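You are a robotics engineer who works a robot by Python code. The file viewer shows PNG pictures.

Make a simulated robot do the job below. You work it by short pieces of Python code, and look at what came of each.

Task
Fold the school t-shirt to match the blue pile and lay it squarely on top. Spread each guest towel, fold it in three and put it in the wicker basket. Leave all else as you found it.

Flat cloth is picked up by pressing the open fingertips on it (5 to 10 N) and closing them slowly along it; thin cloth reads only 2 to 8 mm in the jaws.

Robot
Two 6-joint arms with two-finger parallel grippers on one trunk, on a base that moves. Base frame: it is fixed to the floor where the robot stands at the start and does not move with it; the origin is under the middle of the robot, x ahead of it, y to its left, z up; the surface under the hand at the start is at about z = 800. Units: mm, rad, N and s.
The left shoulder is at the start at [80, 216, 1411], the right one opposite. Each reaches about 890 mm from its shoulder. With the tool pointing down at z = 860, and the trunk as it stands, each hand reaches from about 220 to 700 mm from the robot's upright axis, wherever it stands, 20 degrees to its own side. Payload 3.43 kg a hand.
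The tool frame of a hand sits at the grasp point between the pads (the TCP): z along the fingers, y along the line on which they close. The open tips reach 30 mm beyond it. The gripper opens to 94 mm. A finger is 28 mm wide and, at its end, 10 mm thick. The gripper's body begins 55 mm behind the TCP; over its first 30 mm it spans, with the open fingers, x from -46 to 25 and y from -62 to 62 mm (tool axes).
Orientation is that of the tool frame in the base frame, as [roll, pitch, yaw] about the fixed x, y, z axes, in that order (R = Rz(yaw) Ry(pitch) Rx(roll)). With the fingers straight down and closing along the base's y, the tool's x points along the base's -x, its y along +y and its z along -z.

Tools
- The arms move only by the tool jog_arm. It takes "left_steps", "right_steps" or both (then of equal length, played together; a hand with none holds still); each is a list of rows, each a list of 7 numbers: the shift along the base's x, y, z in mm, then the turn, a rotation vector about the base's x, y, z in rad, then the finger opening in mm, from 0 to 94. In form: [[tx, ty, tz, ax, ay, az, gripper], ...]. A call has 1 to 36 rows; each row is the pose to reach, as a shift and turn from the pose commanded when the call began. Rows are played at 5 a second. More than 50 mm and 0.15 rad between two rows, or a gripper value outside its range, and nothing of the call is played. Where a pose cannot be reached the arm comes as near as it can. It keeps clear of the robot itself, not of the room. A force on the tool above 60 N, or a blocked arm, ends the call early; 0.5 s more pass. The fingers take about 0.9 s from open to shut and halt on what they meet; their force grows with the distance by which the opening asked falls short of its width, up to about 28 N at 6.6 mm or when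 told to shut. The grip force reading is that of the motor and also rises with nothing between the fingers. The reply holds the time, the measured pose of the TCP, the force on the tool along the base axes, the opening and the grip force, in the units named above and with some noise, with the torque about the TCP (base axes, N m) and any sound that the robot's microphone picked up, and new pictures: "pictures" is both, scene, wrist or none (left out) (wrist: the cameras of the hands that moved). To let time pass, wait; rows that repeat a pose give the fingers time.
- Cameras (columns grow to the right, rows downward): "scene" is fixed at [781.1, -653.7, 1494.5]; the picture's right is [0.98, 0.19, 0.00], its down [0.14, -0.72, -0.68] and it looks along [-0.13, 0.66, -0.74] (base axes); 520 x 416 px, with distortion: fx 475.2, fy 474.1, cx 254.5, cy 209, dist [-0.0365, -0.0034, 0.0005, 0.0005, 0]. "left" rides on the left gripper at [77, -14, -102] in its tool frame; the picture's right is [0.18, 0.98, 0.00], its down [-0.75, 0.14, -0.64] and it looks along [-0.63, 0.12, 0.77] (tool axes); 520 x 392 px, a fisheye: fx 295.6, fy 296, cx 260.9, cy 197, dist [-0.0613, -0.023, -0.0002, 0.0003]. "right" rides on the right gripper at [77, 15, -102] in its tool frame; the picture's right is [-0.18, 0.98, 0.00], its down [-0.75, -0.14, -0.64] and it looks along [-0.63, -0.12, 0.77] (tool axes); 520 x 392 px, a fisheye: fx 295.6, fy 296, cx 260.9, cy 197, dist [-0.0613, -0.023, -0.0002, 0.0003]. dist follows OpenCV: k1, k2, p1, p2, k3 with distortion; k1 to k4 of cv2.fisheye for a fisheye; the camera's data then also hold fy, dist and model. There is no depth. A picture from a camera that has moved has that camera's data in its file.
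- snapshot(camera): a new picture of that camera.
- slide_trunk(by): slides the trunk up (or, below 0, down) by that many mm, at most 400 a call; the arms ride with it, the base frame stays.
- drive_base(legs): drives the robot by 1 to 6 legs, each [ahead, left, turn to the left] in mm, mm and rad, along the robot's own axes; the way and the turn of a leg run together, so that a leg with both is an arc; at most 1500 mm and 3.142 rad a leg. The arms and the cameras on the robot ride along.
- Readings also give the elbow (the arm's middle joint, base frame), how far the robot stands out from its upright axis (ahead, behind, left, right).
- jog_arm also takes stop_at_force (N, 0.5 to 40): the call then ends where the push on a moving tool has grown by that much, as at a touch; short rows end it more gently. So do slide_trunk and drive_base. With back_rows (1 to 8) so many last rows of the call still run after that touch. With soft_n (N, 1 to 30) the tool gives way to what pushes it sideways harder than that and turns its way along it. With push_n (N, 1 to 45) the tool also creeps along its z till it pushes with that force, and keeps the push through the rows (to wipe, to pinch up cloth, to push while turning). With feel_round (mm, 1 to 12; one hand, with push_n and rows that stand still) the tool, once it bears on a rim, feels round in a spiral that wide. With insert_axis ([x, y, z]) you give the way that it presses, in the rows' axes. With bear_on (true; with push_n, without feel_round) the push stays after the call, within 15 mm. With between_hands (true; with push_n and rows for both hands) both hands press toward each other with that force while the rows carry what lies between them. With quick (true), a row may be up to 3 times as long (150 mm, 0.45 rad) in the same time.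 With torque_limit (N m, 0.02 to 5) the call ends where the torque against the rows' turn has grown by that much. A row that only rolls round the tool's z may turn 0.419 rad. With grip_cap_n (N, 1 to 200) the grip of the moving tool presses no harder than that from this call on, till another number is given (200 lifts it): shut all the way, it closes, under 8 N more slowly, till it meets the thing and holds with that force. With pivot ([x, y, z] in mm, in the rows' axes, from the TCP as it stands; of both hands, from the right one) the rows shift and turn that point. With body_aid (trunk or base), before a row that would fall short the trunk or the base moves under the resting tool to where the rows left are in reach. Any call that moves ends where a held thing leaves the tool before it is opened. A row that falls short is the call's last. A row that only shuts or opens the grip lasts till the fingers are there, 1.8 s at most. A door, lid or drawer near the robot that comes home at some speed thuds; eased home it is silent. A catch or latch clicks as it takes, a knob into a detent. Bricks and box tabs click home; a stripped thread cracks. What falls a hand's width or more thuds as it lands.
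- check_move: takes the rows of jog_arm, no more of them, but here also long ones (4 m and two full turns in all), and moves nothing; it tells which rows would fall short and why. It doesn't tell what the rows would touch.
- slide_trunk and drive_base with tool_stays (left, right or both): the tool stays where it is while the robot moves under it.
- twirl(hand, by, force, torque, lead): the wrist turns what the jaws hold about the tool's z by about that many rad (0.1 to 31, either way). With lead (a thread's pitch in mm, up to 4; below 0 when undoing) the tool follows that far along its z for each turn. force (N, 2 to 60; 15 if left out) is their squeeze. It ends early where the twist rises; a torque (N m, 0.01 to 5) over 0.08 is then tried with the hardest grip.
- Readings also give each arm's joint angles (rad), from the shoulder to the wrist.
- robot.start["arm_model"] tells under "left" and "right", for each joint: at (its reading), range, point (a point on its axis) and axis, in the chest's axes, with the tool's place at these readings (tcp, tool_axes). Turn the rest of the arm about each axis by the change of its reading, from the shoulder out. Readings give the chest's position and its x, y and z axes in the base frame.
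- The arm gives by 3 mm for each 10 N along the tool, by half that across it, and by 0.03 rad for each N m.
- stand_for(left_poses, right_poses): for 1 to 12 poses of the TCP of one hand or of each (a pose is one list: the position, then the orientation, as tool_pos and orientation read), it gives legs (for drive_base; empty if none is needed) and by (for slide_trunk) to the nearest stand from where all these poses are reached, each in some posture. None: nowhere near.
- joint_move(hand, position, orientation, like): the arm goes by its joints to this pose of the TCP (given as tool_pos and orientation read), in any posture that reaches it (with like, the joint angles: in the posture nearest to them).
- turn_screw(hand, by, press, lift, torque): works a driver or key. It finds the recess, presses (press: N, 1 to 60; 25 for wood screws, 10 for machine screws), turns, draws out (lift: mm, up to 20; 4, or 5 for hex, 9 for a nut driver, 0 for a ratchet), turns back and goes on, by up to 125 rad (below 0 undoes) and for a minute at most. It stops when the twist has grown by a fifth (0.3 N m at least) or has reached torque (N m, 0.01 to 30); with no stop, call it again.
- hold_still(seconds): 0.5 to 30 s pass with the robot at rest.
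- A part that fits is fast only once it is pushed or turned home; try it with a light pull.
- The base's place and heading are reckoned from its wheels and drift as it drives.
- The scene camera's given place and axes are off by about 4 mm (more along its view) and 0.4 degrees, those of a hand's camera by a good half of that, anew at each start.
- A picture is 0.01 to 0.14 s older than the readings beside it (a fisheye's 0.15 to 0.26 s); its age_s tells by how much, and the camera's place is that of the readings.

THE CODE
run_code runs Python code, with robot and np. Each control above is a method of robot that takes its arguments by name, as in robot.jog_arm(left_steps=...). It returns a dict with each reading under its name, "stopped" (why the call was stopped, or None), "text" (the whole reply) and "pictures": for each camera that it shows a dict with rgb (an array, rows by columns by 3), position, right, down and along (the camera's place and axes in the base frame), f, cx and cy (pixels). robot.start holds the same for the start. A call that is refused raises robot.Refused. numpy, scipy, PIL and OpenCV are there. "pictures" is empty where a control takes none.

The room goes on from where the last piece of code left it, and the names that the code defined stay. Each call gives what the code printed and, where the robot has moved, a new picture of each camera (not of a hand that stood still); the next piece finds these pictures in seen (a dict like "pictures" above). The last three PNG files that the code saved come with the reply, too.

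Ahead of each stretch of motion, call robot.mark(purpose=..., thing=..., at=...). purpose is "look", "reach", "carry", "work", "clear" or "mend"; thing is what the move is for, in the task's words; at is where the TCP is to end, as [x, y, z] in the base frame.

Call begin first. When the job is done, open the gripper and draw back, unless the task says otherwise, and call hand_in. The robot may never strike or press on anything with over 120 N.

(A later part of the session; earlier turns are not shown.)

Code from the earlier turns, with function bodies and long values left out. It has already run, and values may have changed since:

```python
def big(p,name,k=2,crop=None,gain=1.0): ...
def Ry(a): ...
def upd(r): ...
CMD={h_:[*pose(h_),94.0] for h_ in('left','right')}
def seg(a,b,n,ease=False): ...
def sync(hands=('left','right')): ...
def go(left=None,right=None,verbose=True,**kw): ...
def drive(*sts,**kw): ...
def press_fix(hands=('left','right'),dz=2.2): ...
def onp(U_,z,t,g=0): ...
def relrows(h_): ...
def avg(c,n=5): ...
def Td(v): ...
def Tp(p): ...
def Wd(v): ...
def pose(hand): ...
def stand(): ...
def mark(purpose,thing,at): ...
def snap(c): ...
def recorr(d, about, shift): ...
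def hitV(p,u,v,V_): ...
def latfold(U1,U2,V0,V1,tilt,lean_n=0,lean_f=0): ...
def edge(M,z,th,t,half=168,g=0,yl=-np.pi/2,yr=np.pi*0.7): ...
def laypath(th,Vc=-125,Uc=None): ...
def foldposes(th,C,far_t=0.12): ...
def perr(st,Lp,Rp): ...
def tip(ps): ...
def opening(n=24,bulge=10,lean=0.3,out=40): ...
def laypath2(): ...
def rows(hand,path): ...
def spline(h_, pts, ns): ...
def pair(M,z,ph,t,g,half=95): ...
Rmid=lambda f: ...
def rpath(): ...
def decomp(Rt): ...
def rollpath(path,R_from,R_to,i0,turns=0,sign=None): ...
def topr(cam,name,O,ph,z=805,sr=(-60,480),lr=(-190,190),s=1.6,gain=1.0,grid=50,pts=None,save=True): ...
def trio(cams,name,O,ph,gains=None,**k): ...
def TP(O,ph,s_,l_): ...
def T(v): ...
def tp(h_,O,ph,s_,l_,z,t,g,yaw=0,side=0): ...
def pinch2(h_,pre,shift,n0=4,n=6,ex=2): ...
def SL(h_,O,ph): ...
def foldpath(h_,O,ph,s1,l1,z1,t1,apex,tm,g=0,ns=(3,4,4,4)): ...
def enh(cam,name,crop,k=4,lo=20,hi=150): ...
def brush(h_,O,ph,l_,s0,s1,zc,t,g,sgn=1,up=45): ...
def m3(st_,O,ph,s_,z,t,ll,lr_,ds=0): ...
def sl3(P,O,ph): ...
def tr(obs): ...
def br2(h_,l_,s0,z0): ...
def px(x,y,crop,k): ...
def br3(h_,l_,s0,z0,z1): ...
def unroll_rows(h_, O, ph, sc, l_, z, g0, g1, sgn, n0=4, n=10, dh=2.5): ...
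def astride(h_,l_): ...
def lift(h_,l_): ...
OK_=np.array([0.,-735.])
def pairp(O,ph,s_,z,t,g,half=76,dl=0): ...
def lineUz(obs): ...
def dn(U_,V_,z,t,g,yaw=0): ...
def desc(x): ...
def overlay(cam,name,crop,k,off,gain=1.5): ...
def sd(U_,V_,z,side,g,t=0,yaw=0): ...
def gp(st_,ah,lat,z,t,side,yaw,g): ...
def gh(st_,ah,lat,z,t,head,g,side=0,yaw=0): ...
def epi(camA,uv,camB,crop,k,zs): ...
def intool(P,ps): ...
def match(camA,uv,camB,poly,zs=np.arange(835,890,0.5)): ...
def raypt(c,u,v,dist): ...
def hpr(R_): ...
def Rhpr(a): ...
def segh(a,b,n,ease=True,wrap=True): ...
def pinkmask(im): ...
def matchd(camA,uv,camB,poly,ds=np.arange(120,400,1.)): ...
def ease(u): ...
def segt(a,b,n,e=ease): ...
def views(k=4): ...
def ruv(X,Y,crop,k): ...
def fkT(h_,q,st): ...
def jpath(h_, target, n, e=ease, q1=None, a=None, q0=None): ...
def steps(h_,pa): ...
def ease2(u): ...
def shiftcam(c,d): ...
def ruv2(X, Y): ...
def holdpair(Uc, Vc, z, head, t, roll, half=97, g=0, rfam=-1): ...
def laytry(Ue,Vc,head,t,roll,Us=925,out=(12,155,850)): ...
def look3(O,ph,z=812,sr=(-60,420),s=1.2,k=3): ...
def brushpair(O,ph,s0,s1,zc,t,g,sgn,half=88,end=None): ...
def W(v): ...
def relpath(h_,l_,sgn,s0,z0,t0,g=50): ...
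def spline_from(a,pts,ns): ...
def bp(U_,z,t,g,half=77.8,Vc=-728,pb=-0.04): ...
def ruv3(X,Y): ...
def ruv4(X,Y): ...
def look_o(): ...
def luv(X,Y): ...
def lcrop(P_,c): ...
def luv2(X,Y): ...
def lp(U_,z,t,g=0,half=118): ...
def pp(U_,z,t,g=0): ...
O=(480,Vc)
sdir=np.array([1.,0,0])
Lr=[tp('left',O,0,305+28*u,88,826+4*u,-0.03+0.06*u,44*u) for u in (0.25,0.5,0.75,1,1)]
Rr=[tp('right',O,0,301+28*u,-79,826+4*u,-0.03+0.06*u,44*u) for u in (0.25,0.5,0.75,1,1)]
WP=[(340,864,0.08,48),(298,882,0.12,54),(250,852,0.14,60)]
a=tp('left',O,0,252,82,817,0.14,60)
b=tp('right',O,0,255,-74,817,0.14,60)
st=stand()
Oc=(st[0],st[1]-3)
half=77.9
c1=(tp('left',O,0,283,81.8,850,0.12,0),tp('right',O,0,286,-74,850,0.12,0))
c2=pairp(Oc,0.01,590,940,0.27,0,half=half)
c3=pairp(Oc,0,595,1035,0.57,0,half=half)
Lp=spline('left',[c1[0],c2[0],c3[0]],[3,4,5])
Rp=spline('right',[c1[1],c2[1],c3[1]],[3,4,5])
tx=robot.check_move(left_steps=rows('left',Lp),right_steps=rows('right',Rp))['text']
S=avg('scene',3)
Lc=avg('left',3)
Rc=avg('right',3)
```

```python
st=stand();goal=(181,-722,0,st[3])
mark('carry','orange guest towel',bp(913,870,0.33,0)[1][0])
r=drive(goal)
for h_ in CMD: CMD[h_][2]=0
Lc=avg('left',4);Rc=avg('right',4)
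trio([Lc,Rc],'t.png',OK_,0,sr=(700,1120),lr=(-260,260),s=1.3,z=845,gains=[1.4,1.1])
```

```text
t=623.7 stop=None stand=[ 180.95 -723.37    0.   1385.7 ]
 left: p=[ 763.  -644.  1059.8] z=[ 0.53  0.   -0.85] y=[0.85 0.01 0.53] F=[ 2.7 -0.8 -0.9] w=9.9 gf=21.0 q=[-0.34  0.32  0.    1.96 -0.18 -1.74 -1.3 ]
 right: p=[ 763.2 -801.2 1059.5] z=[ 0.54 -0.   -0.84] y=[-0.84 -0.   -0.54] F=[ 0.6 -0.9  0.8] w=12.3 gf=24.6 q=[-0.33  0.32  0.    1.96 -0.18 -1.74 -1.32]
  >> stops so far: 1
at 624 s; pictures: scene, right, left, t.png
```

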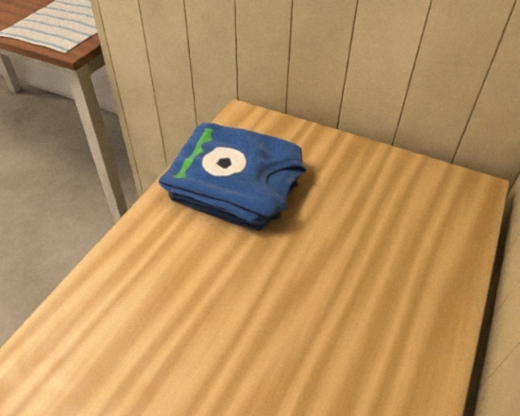

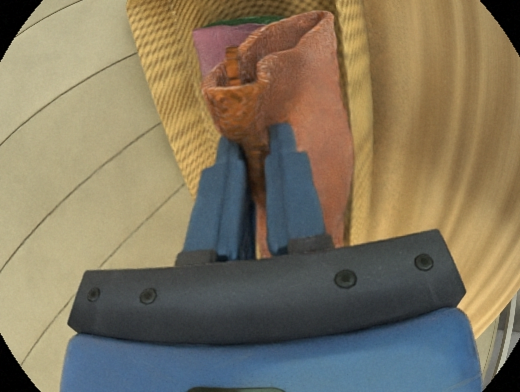

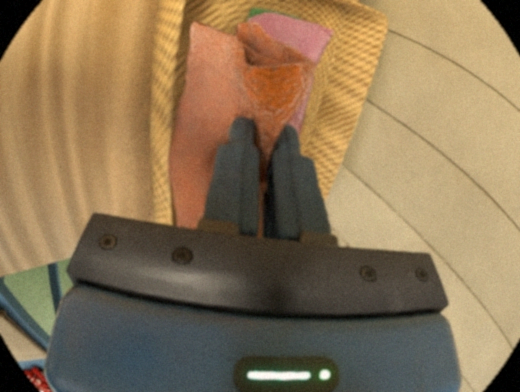

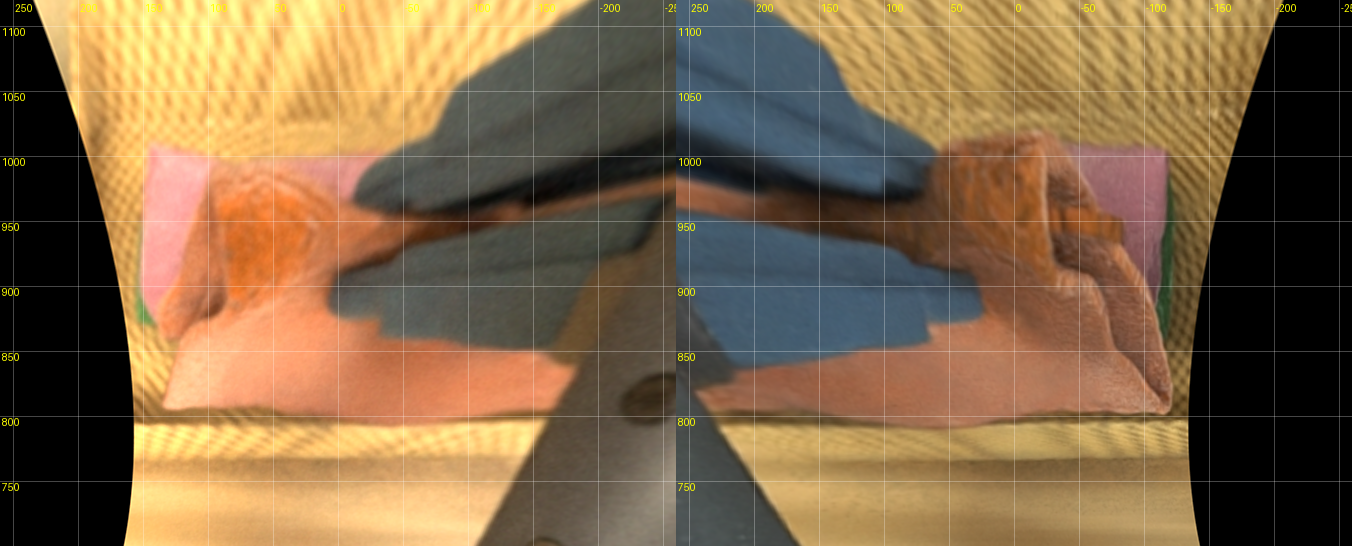

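```python
def bq(U_,z,t,g,pb=-0.03): return pairp((U_,-720.0),pb,0,z,t,g,half=77.9)
a,b=bq(940,1040,0.68,0,-0.01)
Lp=segt(CMD['left'],a,8,e=ease2);Rp=segt(CMD['right'],b,8,e=ease2)
tx=robot.check_move(left_steps=rows('left',Lp),right_steps=rows('right',Rp))['text'];print(tx)
assert tx.startswith('every')
r=go(Lp,Rp,verbose=False)
r=upd(robot.slide_trunk(by=-45));sync()
for h_ in CMD: CMD[h_][2]=0
WP=[(995,981,0.7,-0.02),(1019,960,0.72,-0.02),(990,941,0.62,-0.02),(951,907,0.48,-0.03),(926,881,0.38,-0.04),(911,867,0.33,-0.04)]
PP=[bq(U_,z,t,0,p_) for U_,z,t,p_ in WP];ns=[4,3,3,4,3,3]
Lp=spline('left',[p[0] for p in PP],ns);Rp=spline('right',[p[1] for p in PP],ns)
tx=robot.check_move(left_steps=rows('left',Lp),right_steps=rows('right',Rp))['text'];print(tx)
assert tx.startswith('every')
r=go(Lp,Rp)
Lc=avg('left',3);Rc=avg('right',3)
trio([Lc,Rc],'t.png',OK_,0,sr=(760,1120),lr=(-220,220),s=1.5,z=860,gains=[1.4,1.1])
big(Lc,'l.png',2,gain=1.3);big(Rc,'r.png',2,gain=1.2)
```

```text
every row is in reach
every row is in reach
t=632.7 stop=None stand=[ 180.98 -723.88    0.   1341.5 ]
 left: p=[ 904.8 -642.4  894.1] z=[ 0.32 -0.01 -0.95] y=[ 0.95 -0.04  0.32] F=[ 2.7 -1.1  2.4] w=7.8 gf=15.0 q=[-0.23  0.74  0.    0.91 -0.07 -1.33 -1.38]
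 right: p=[ 898.  -797.9  894.8] z=[ 0.33 -0.02 -0.94] y=[-0.94  0.04 -0.33] F=[1.3 1.3 0.9] w=12.3 gf=25.1 q=[-0.25  0.72  0.    0.96 -0.1  -1.35 -1.28]
  >> left joints allow a turn about the tool's z of: [1.571, -4.363]
  >> right joints allow a turn about the tool's z of: [4.189, -1.745]
  >> stops so far: 1
at 633 s; pictures: scene, right, left, t.png, l.png, r.png
```

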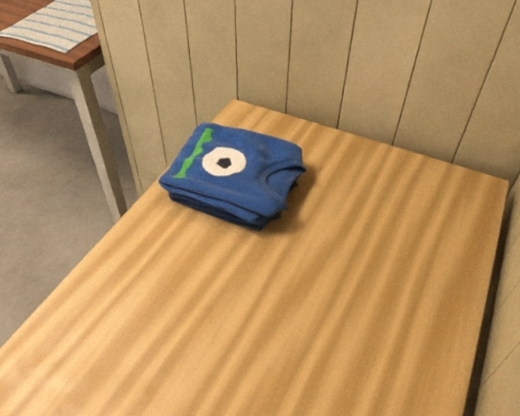

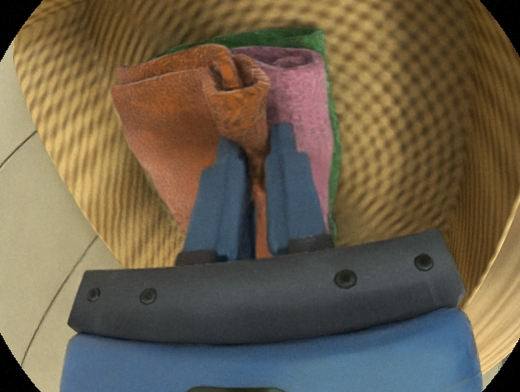

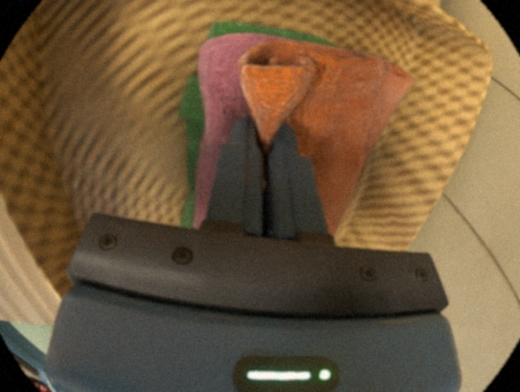

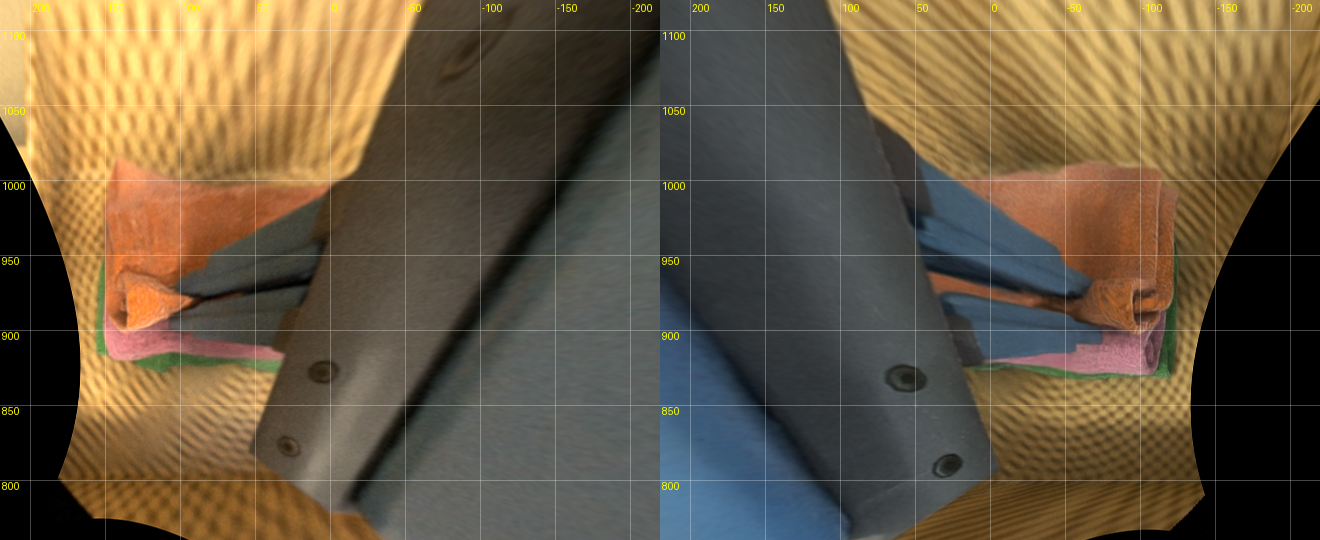

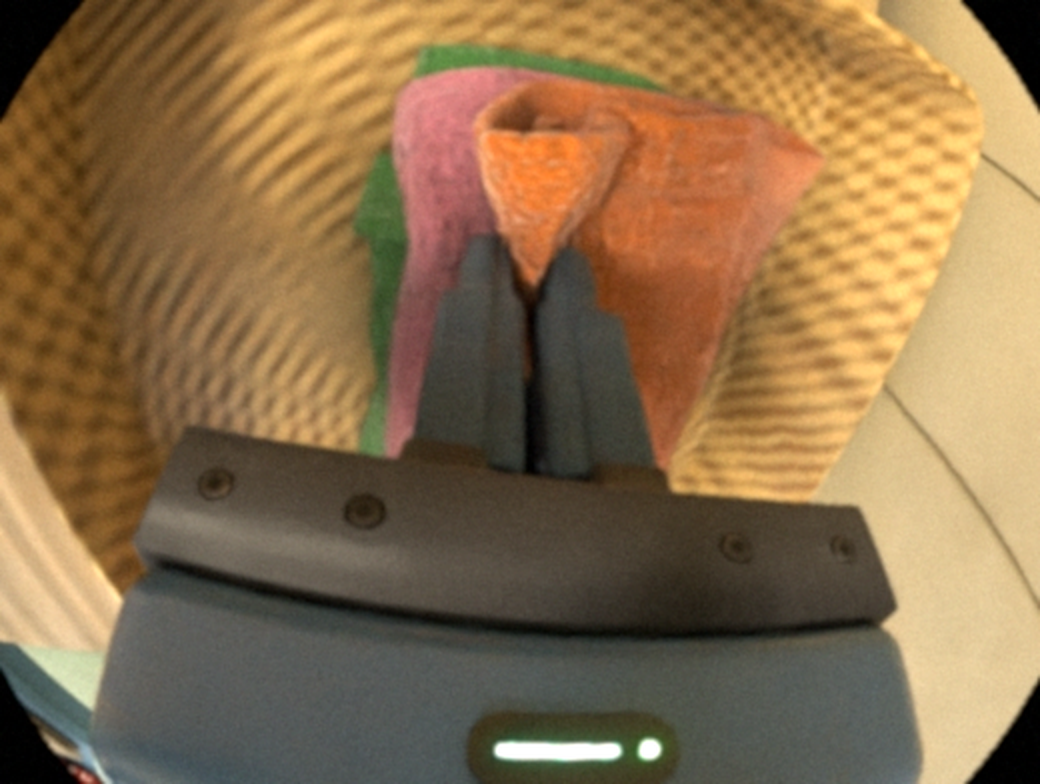

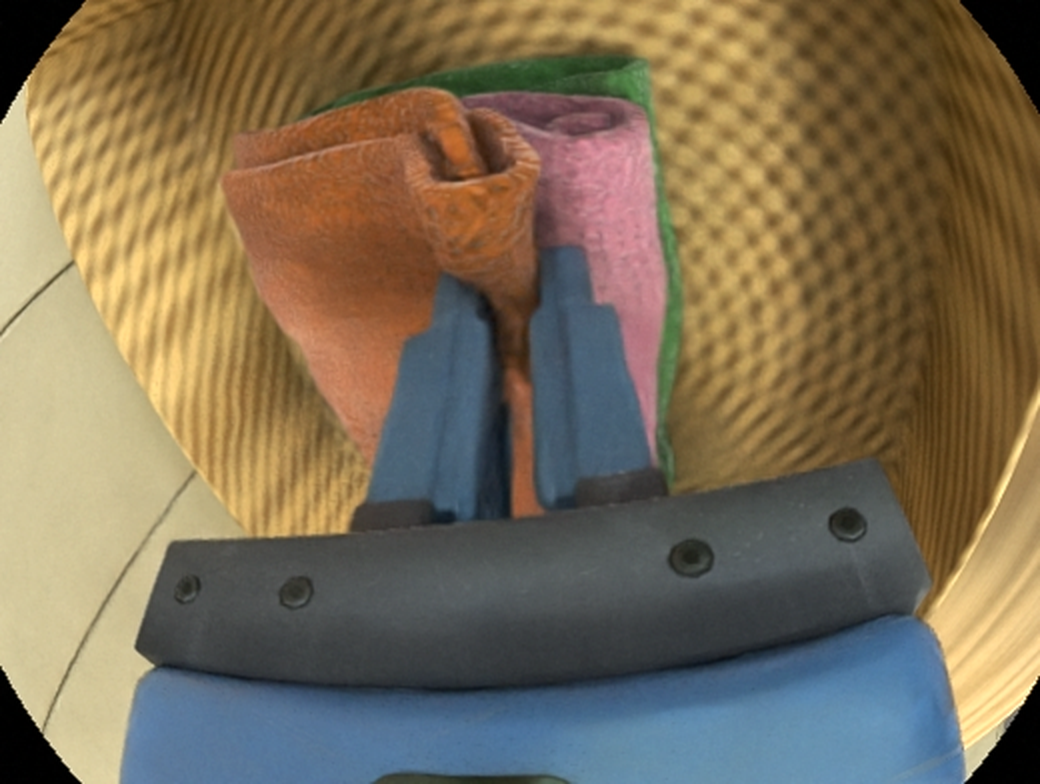

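```python
WP=[(906,867,0.3,20),(898,868,0.27,35),(891,868,0.24,48),(885,869,0.22,60),(883,871,0.22,60),(873,877,0.22,60),(861,885,0.22,60),(853,903,0.24,60),(851,932,0.28,60),(851,962,0.33,60)]
PP=[bq(U_,z,t,g,-0.04) for U_,z,t,g in WP]
Lp=[p[0] for p in PP];Rp=[p[1] for p in PP]
tx=robot.check_move(left_steps=rows('left',Lp),right_steps=rows('right',Rp))['text'];print(tx)
assert tx.startswith('every')
mark('clear','orange guest towel',Rp[-1][0])
r=go(Lp,Rp)
Lc=avg('left',5);Rc=avg('right',5)
trio([Lc,Rc],'t.png',OK_,0,sr=(760,1120),lr=(-220,220),s=1.5,z=862,gains=[1.4,1.1])
big(Lc,'l.png',3,(150,0,460,260),gain=1.3);big(Rc,'r.png',3,(60,0,370,270),gain=1.2)
```

```text
every row is in reach
t=636.6 stop=None stand=[ 180.98 -723.88    0.   1341.5 ]
 left: p=[ 844.6 -642.   989.7] z=[ 0.32 -0.01 -0.95] y=[ 0.95 -0.04  0.32] F=[ 1.7 -0.  -0.8] w=60.0 gf=0.0 q=[-0.25  0.61  0.    1.47 -0.07 -1.75 -1.38]
 right: p=[ 838.  -797.7  990.5] z=[ 0.32 -0.01 -0.95] y=[-0.95  0.04 -0.32] F=[ 0.4 -0.6  0.3] w=60.4 gf=0.0 q=[-0.27  0.59  0.    1.49 -0.1  -1.77 -1.29]
  >> left joints allow a turn about the tool's z of: [1.571, -4.363]
  >> right joints allow a turn about the tool's z of: [4.189, -1.571]
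  >> stops so far: 1
at 637 s; pictures: scene, right, left, t.png, l.png, r.png
```

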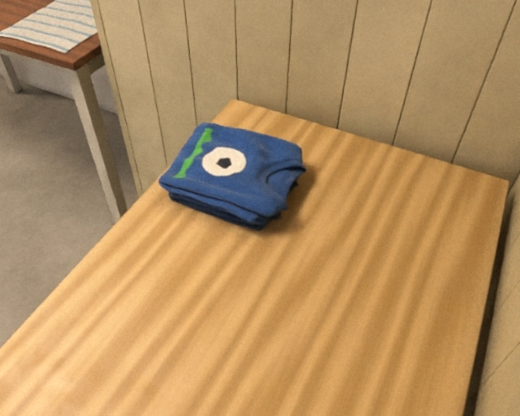

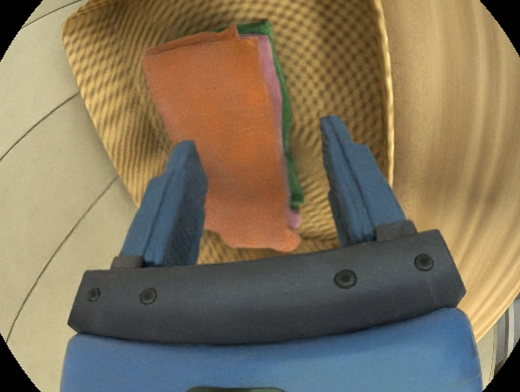

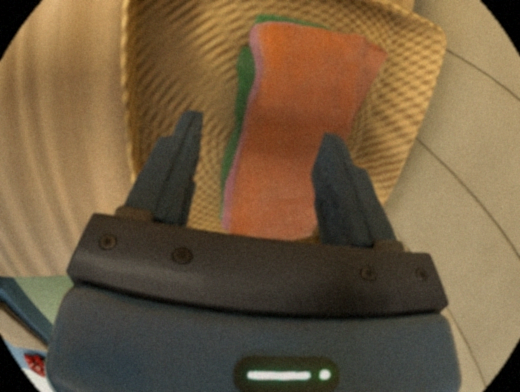

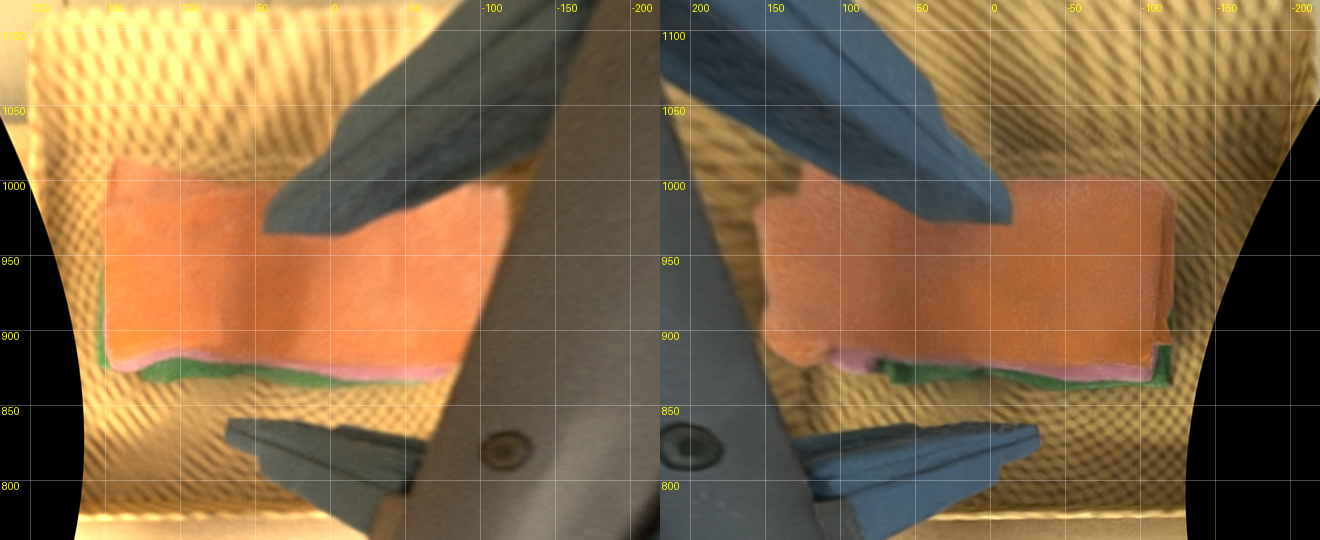

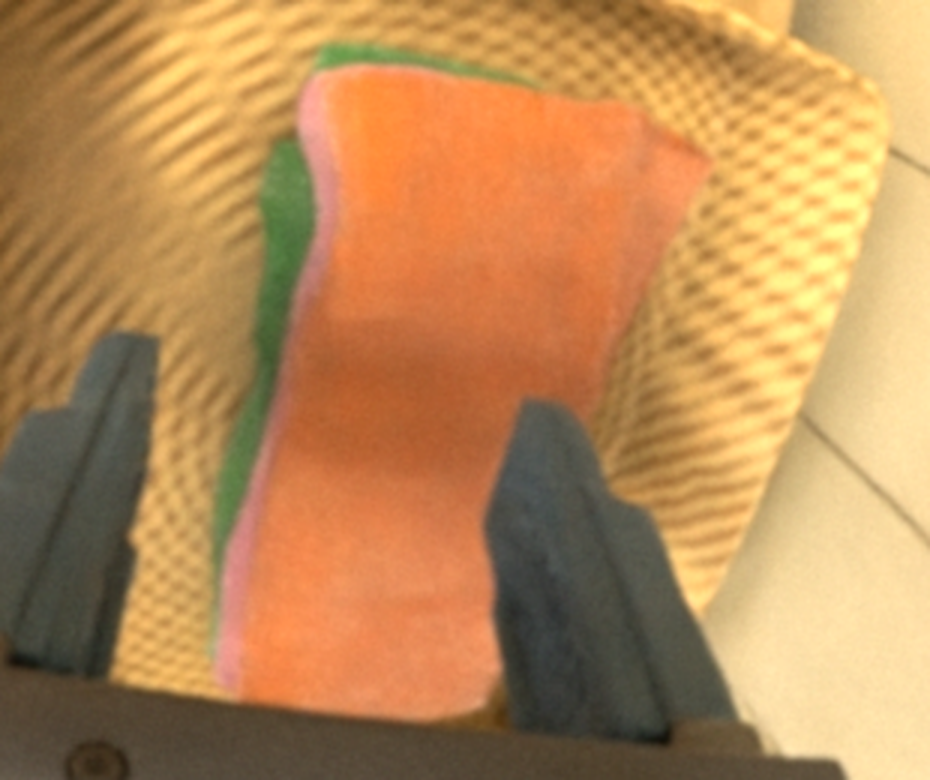

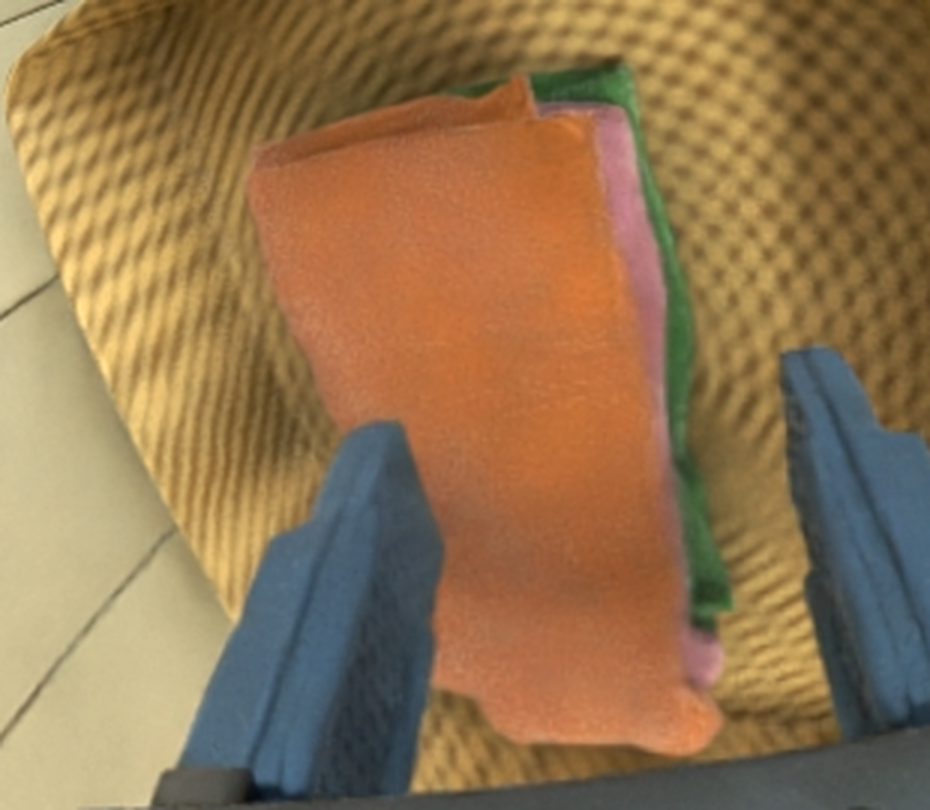

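```python
a,b=pairp((700,-722),0,0,1030,0.7,70,half=130)
Lp=segt(CMD['left'],a,8,e=ease2);Rp=segt(CMD['right'],b,8,e=ease2)
tx=robot.check_move(left_steps=rows('left',Lp),right_steps=rows('right',Rp))['text'];print(tx)
assert tx.startswith('every')
mark('clear','orange guest towel',b[0])
r=go(Lp,Rp)
S=avg('scene',6);Lc=avg('left',5);Rc=avg('right',5)
trio([Lc,Rc],'t.png',OK_,0,sr=(720,1120),lr=(-240,240),s=1.3,z=862,gains=[1.4,1.1])
big(S,'s.png',5,(140,100,330,250),1.3)
big(Rc,'r.png',2,gain=1.2)
```

```text
every row is in reach
t=638.9 stop=None stand=[ 181.08 -723.85    0.   1341.5 ]
 left: p=[ 681.3 -591.7 1052.2] z=[ 0.64  0.   -0.77] y=[0.77 0.   0.64] F=[2.8 0.9 1.4] w=71.0 gf=0.0 q=[-0.29  0.1   0.    2.37 -0.19 -1.79 -1.39]
 right: p=[ 680.6 -852.5 1052.8] z=[ 0.65  0.   -0.76] y=[-0.76  0.   -0.65] F=[ 0.2 -0.2 -0.8] w=69.1 gf=0.2 q=[-0.29  0.09  0.    2.38 -0.19 -1.78 -1.39]
  >> left joints allow a turn about the tool's z of: [1.571, -4.363]
  >> right joints allow a turn about the tool's z of: [4.363, -1.571]
  >> stops so far: 1
at 639 s; pictures: scene, right, left, t.png, s.png, r.png
```

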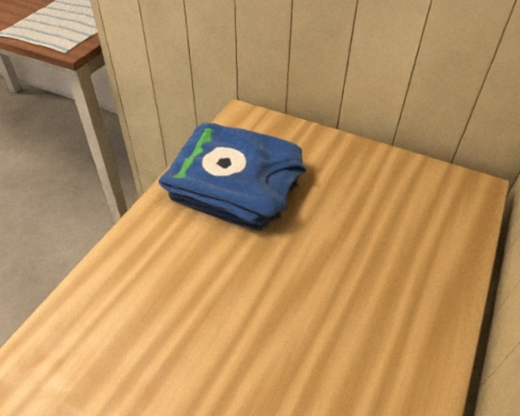

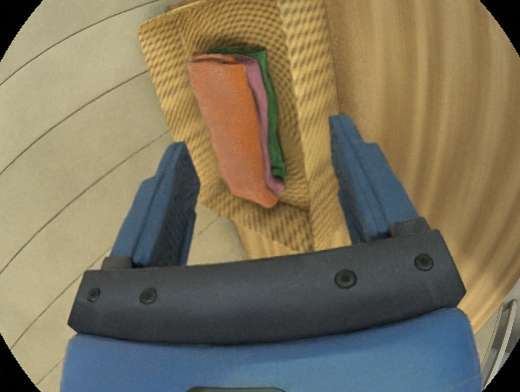

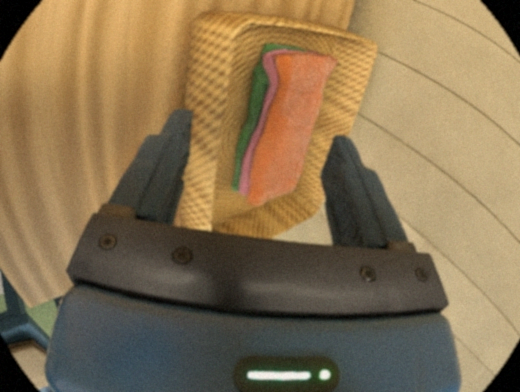

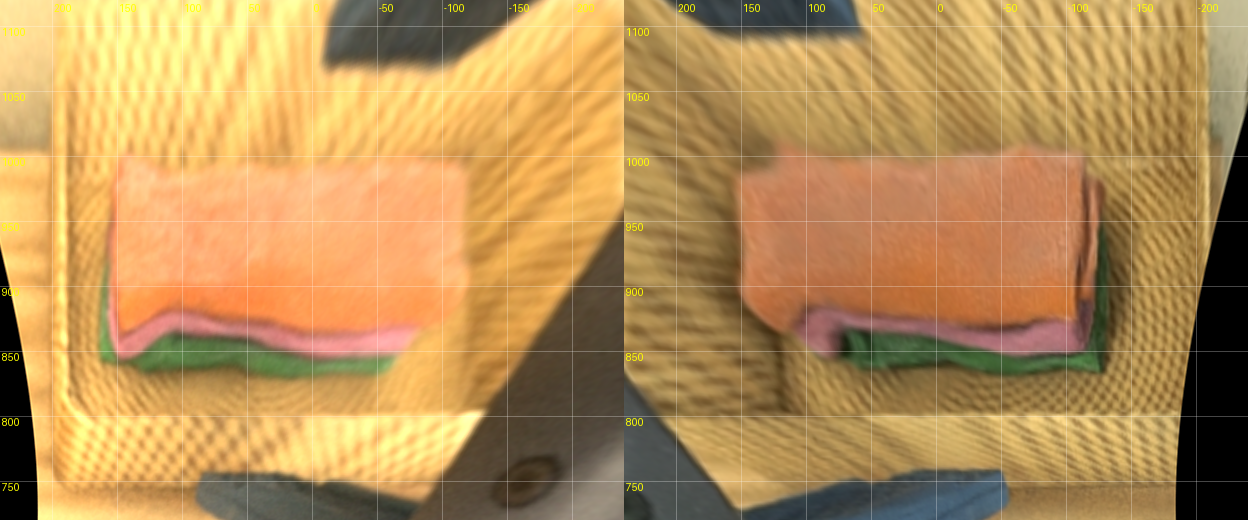

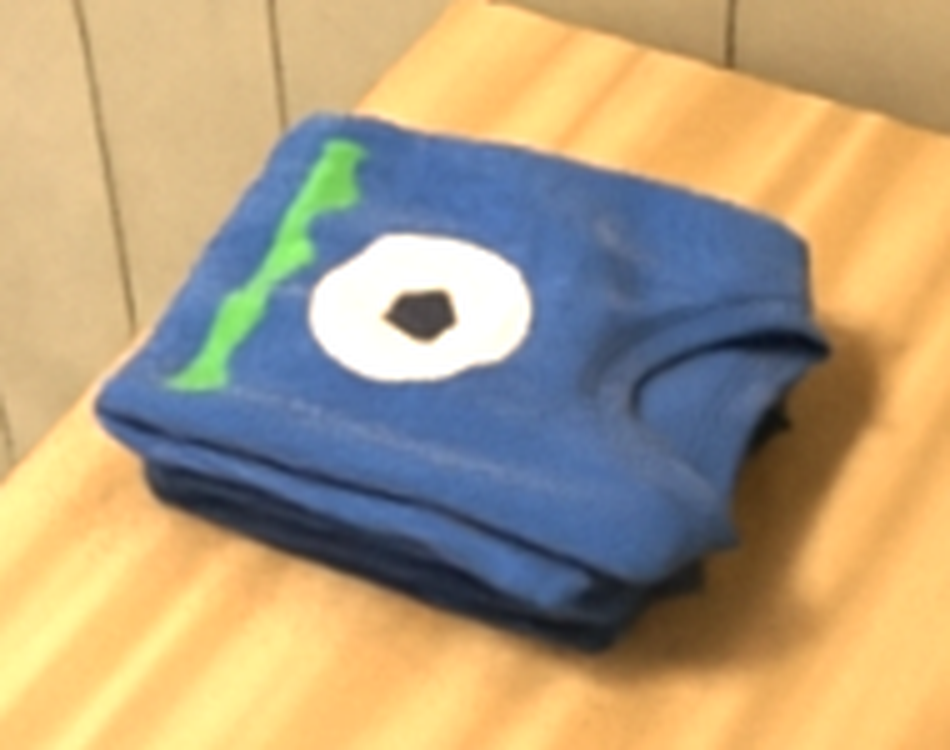

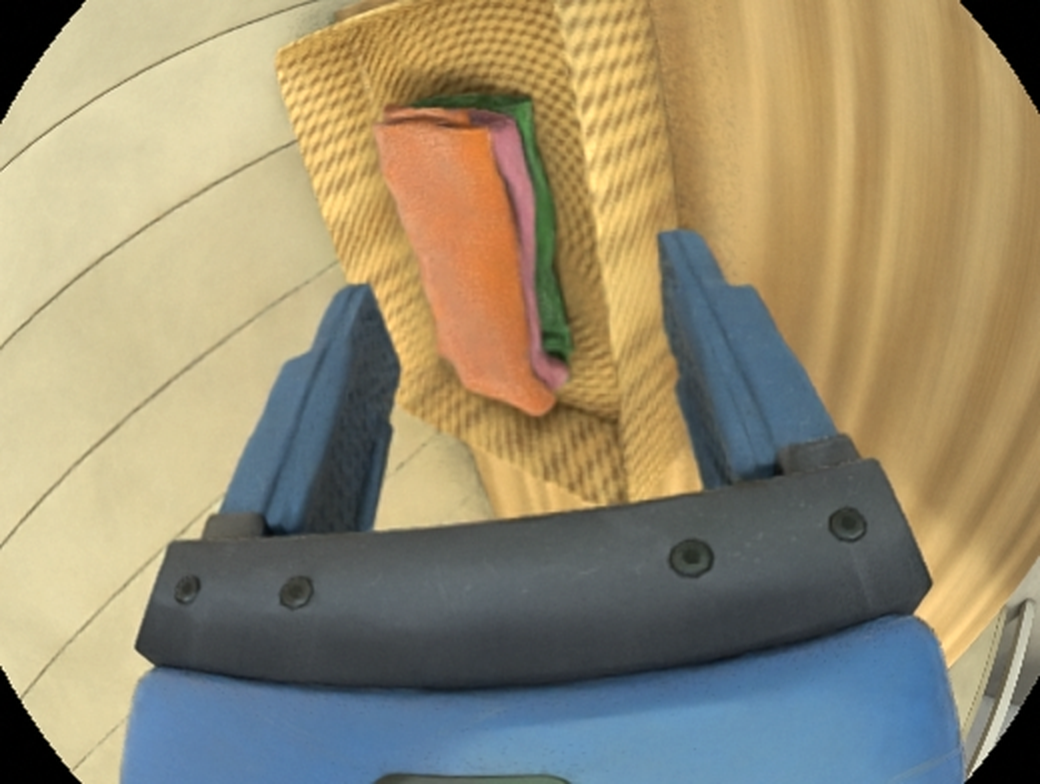

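Request:
hand_in()

```text
Handed in.
```

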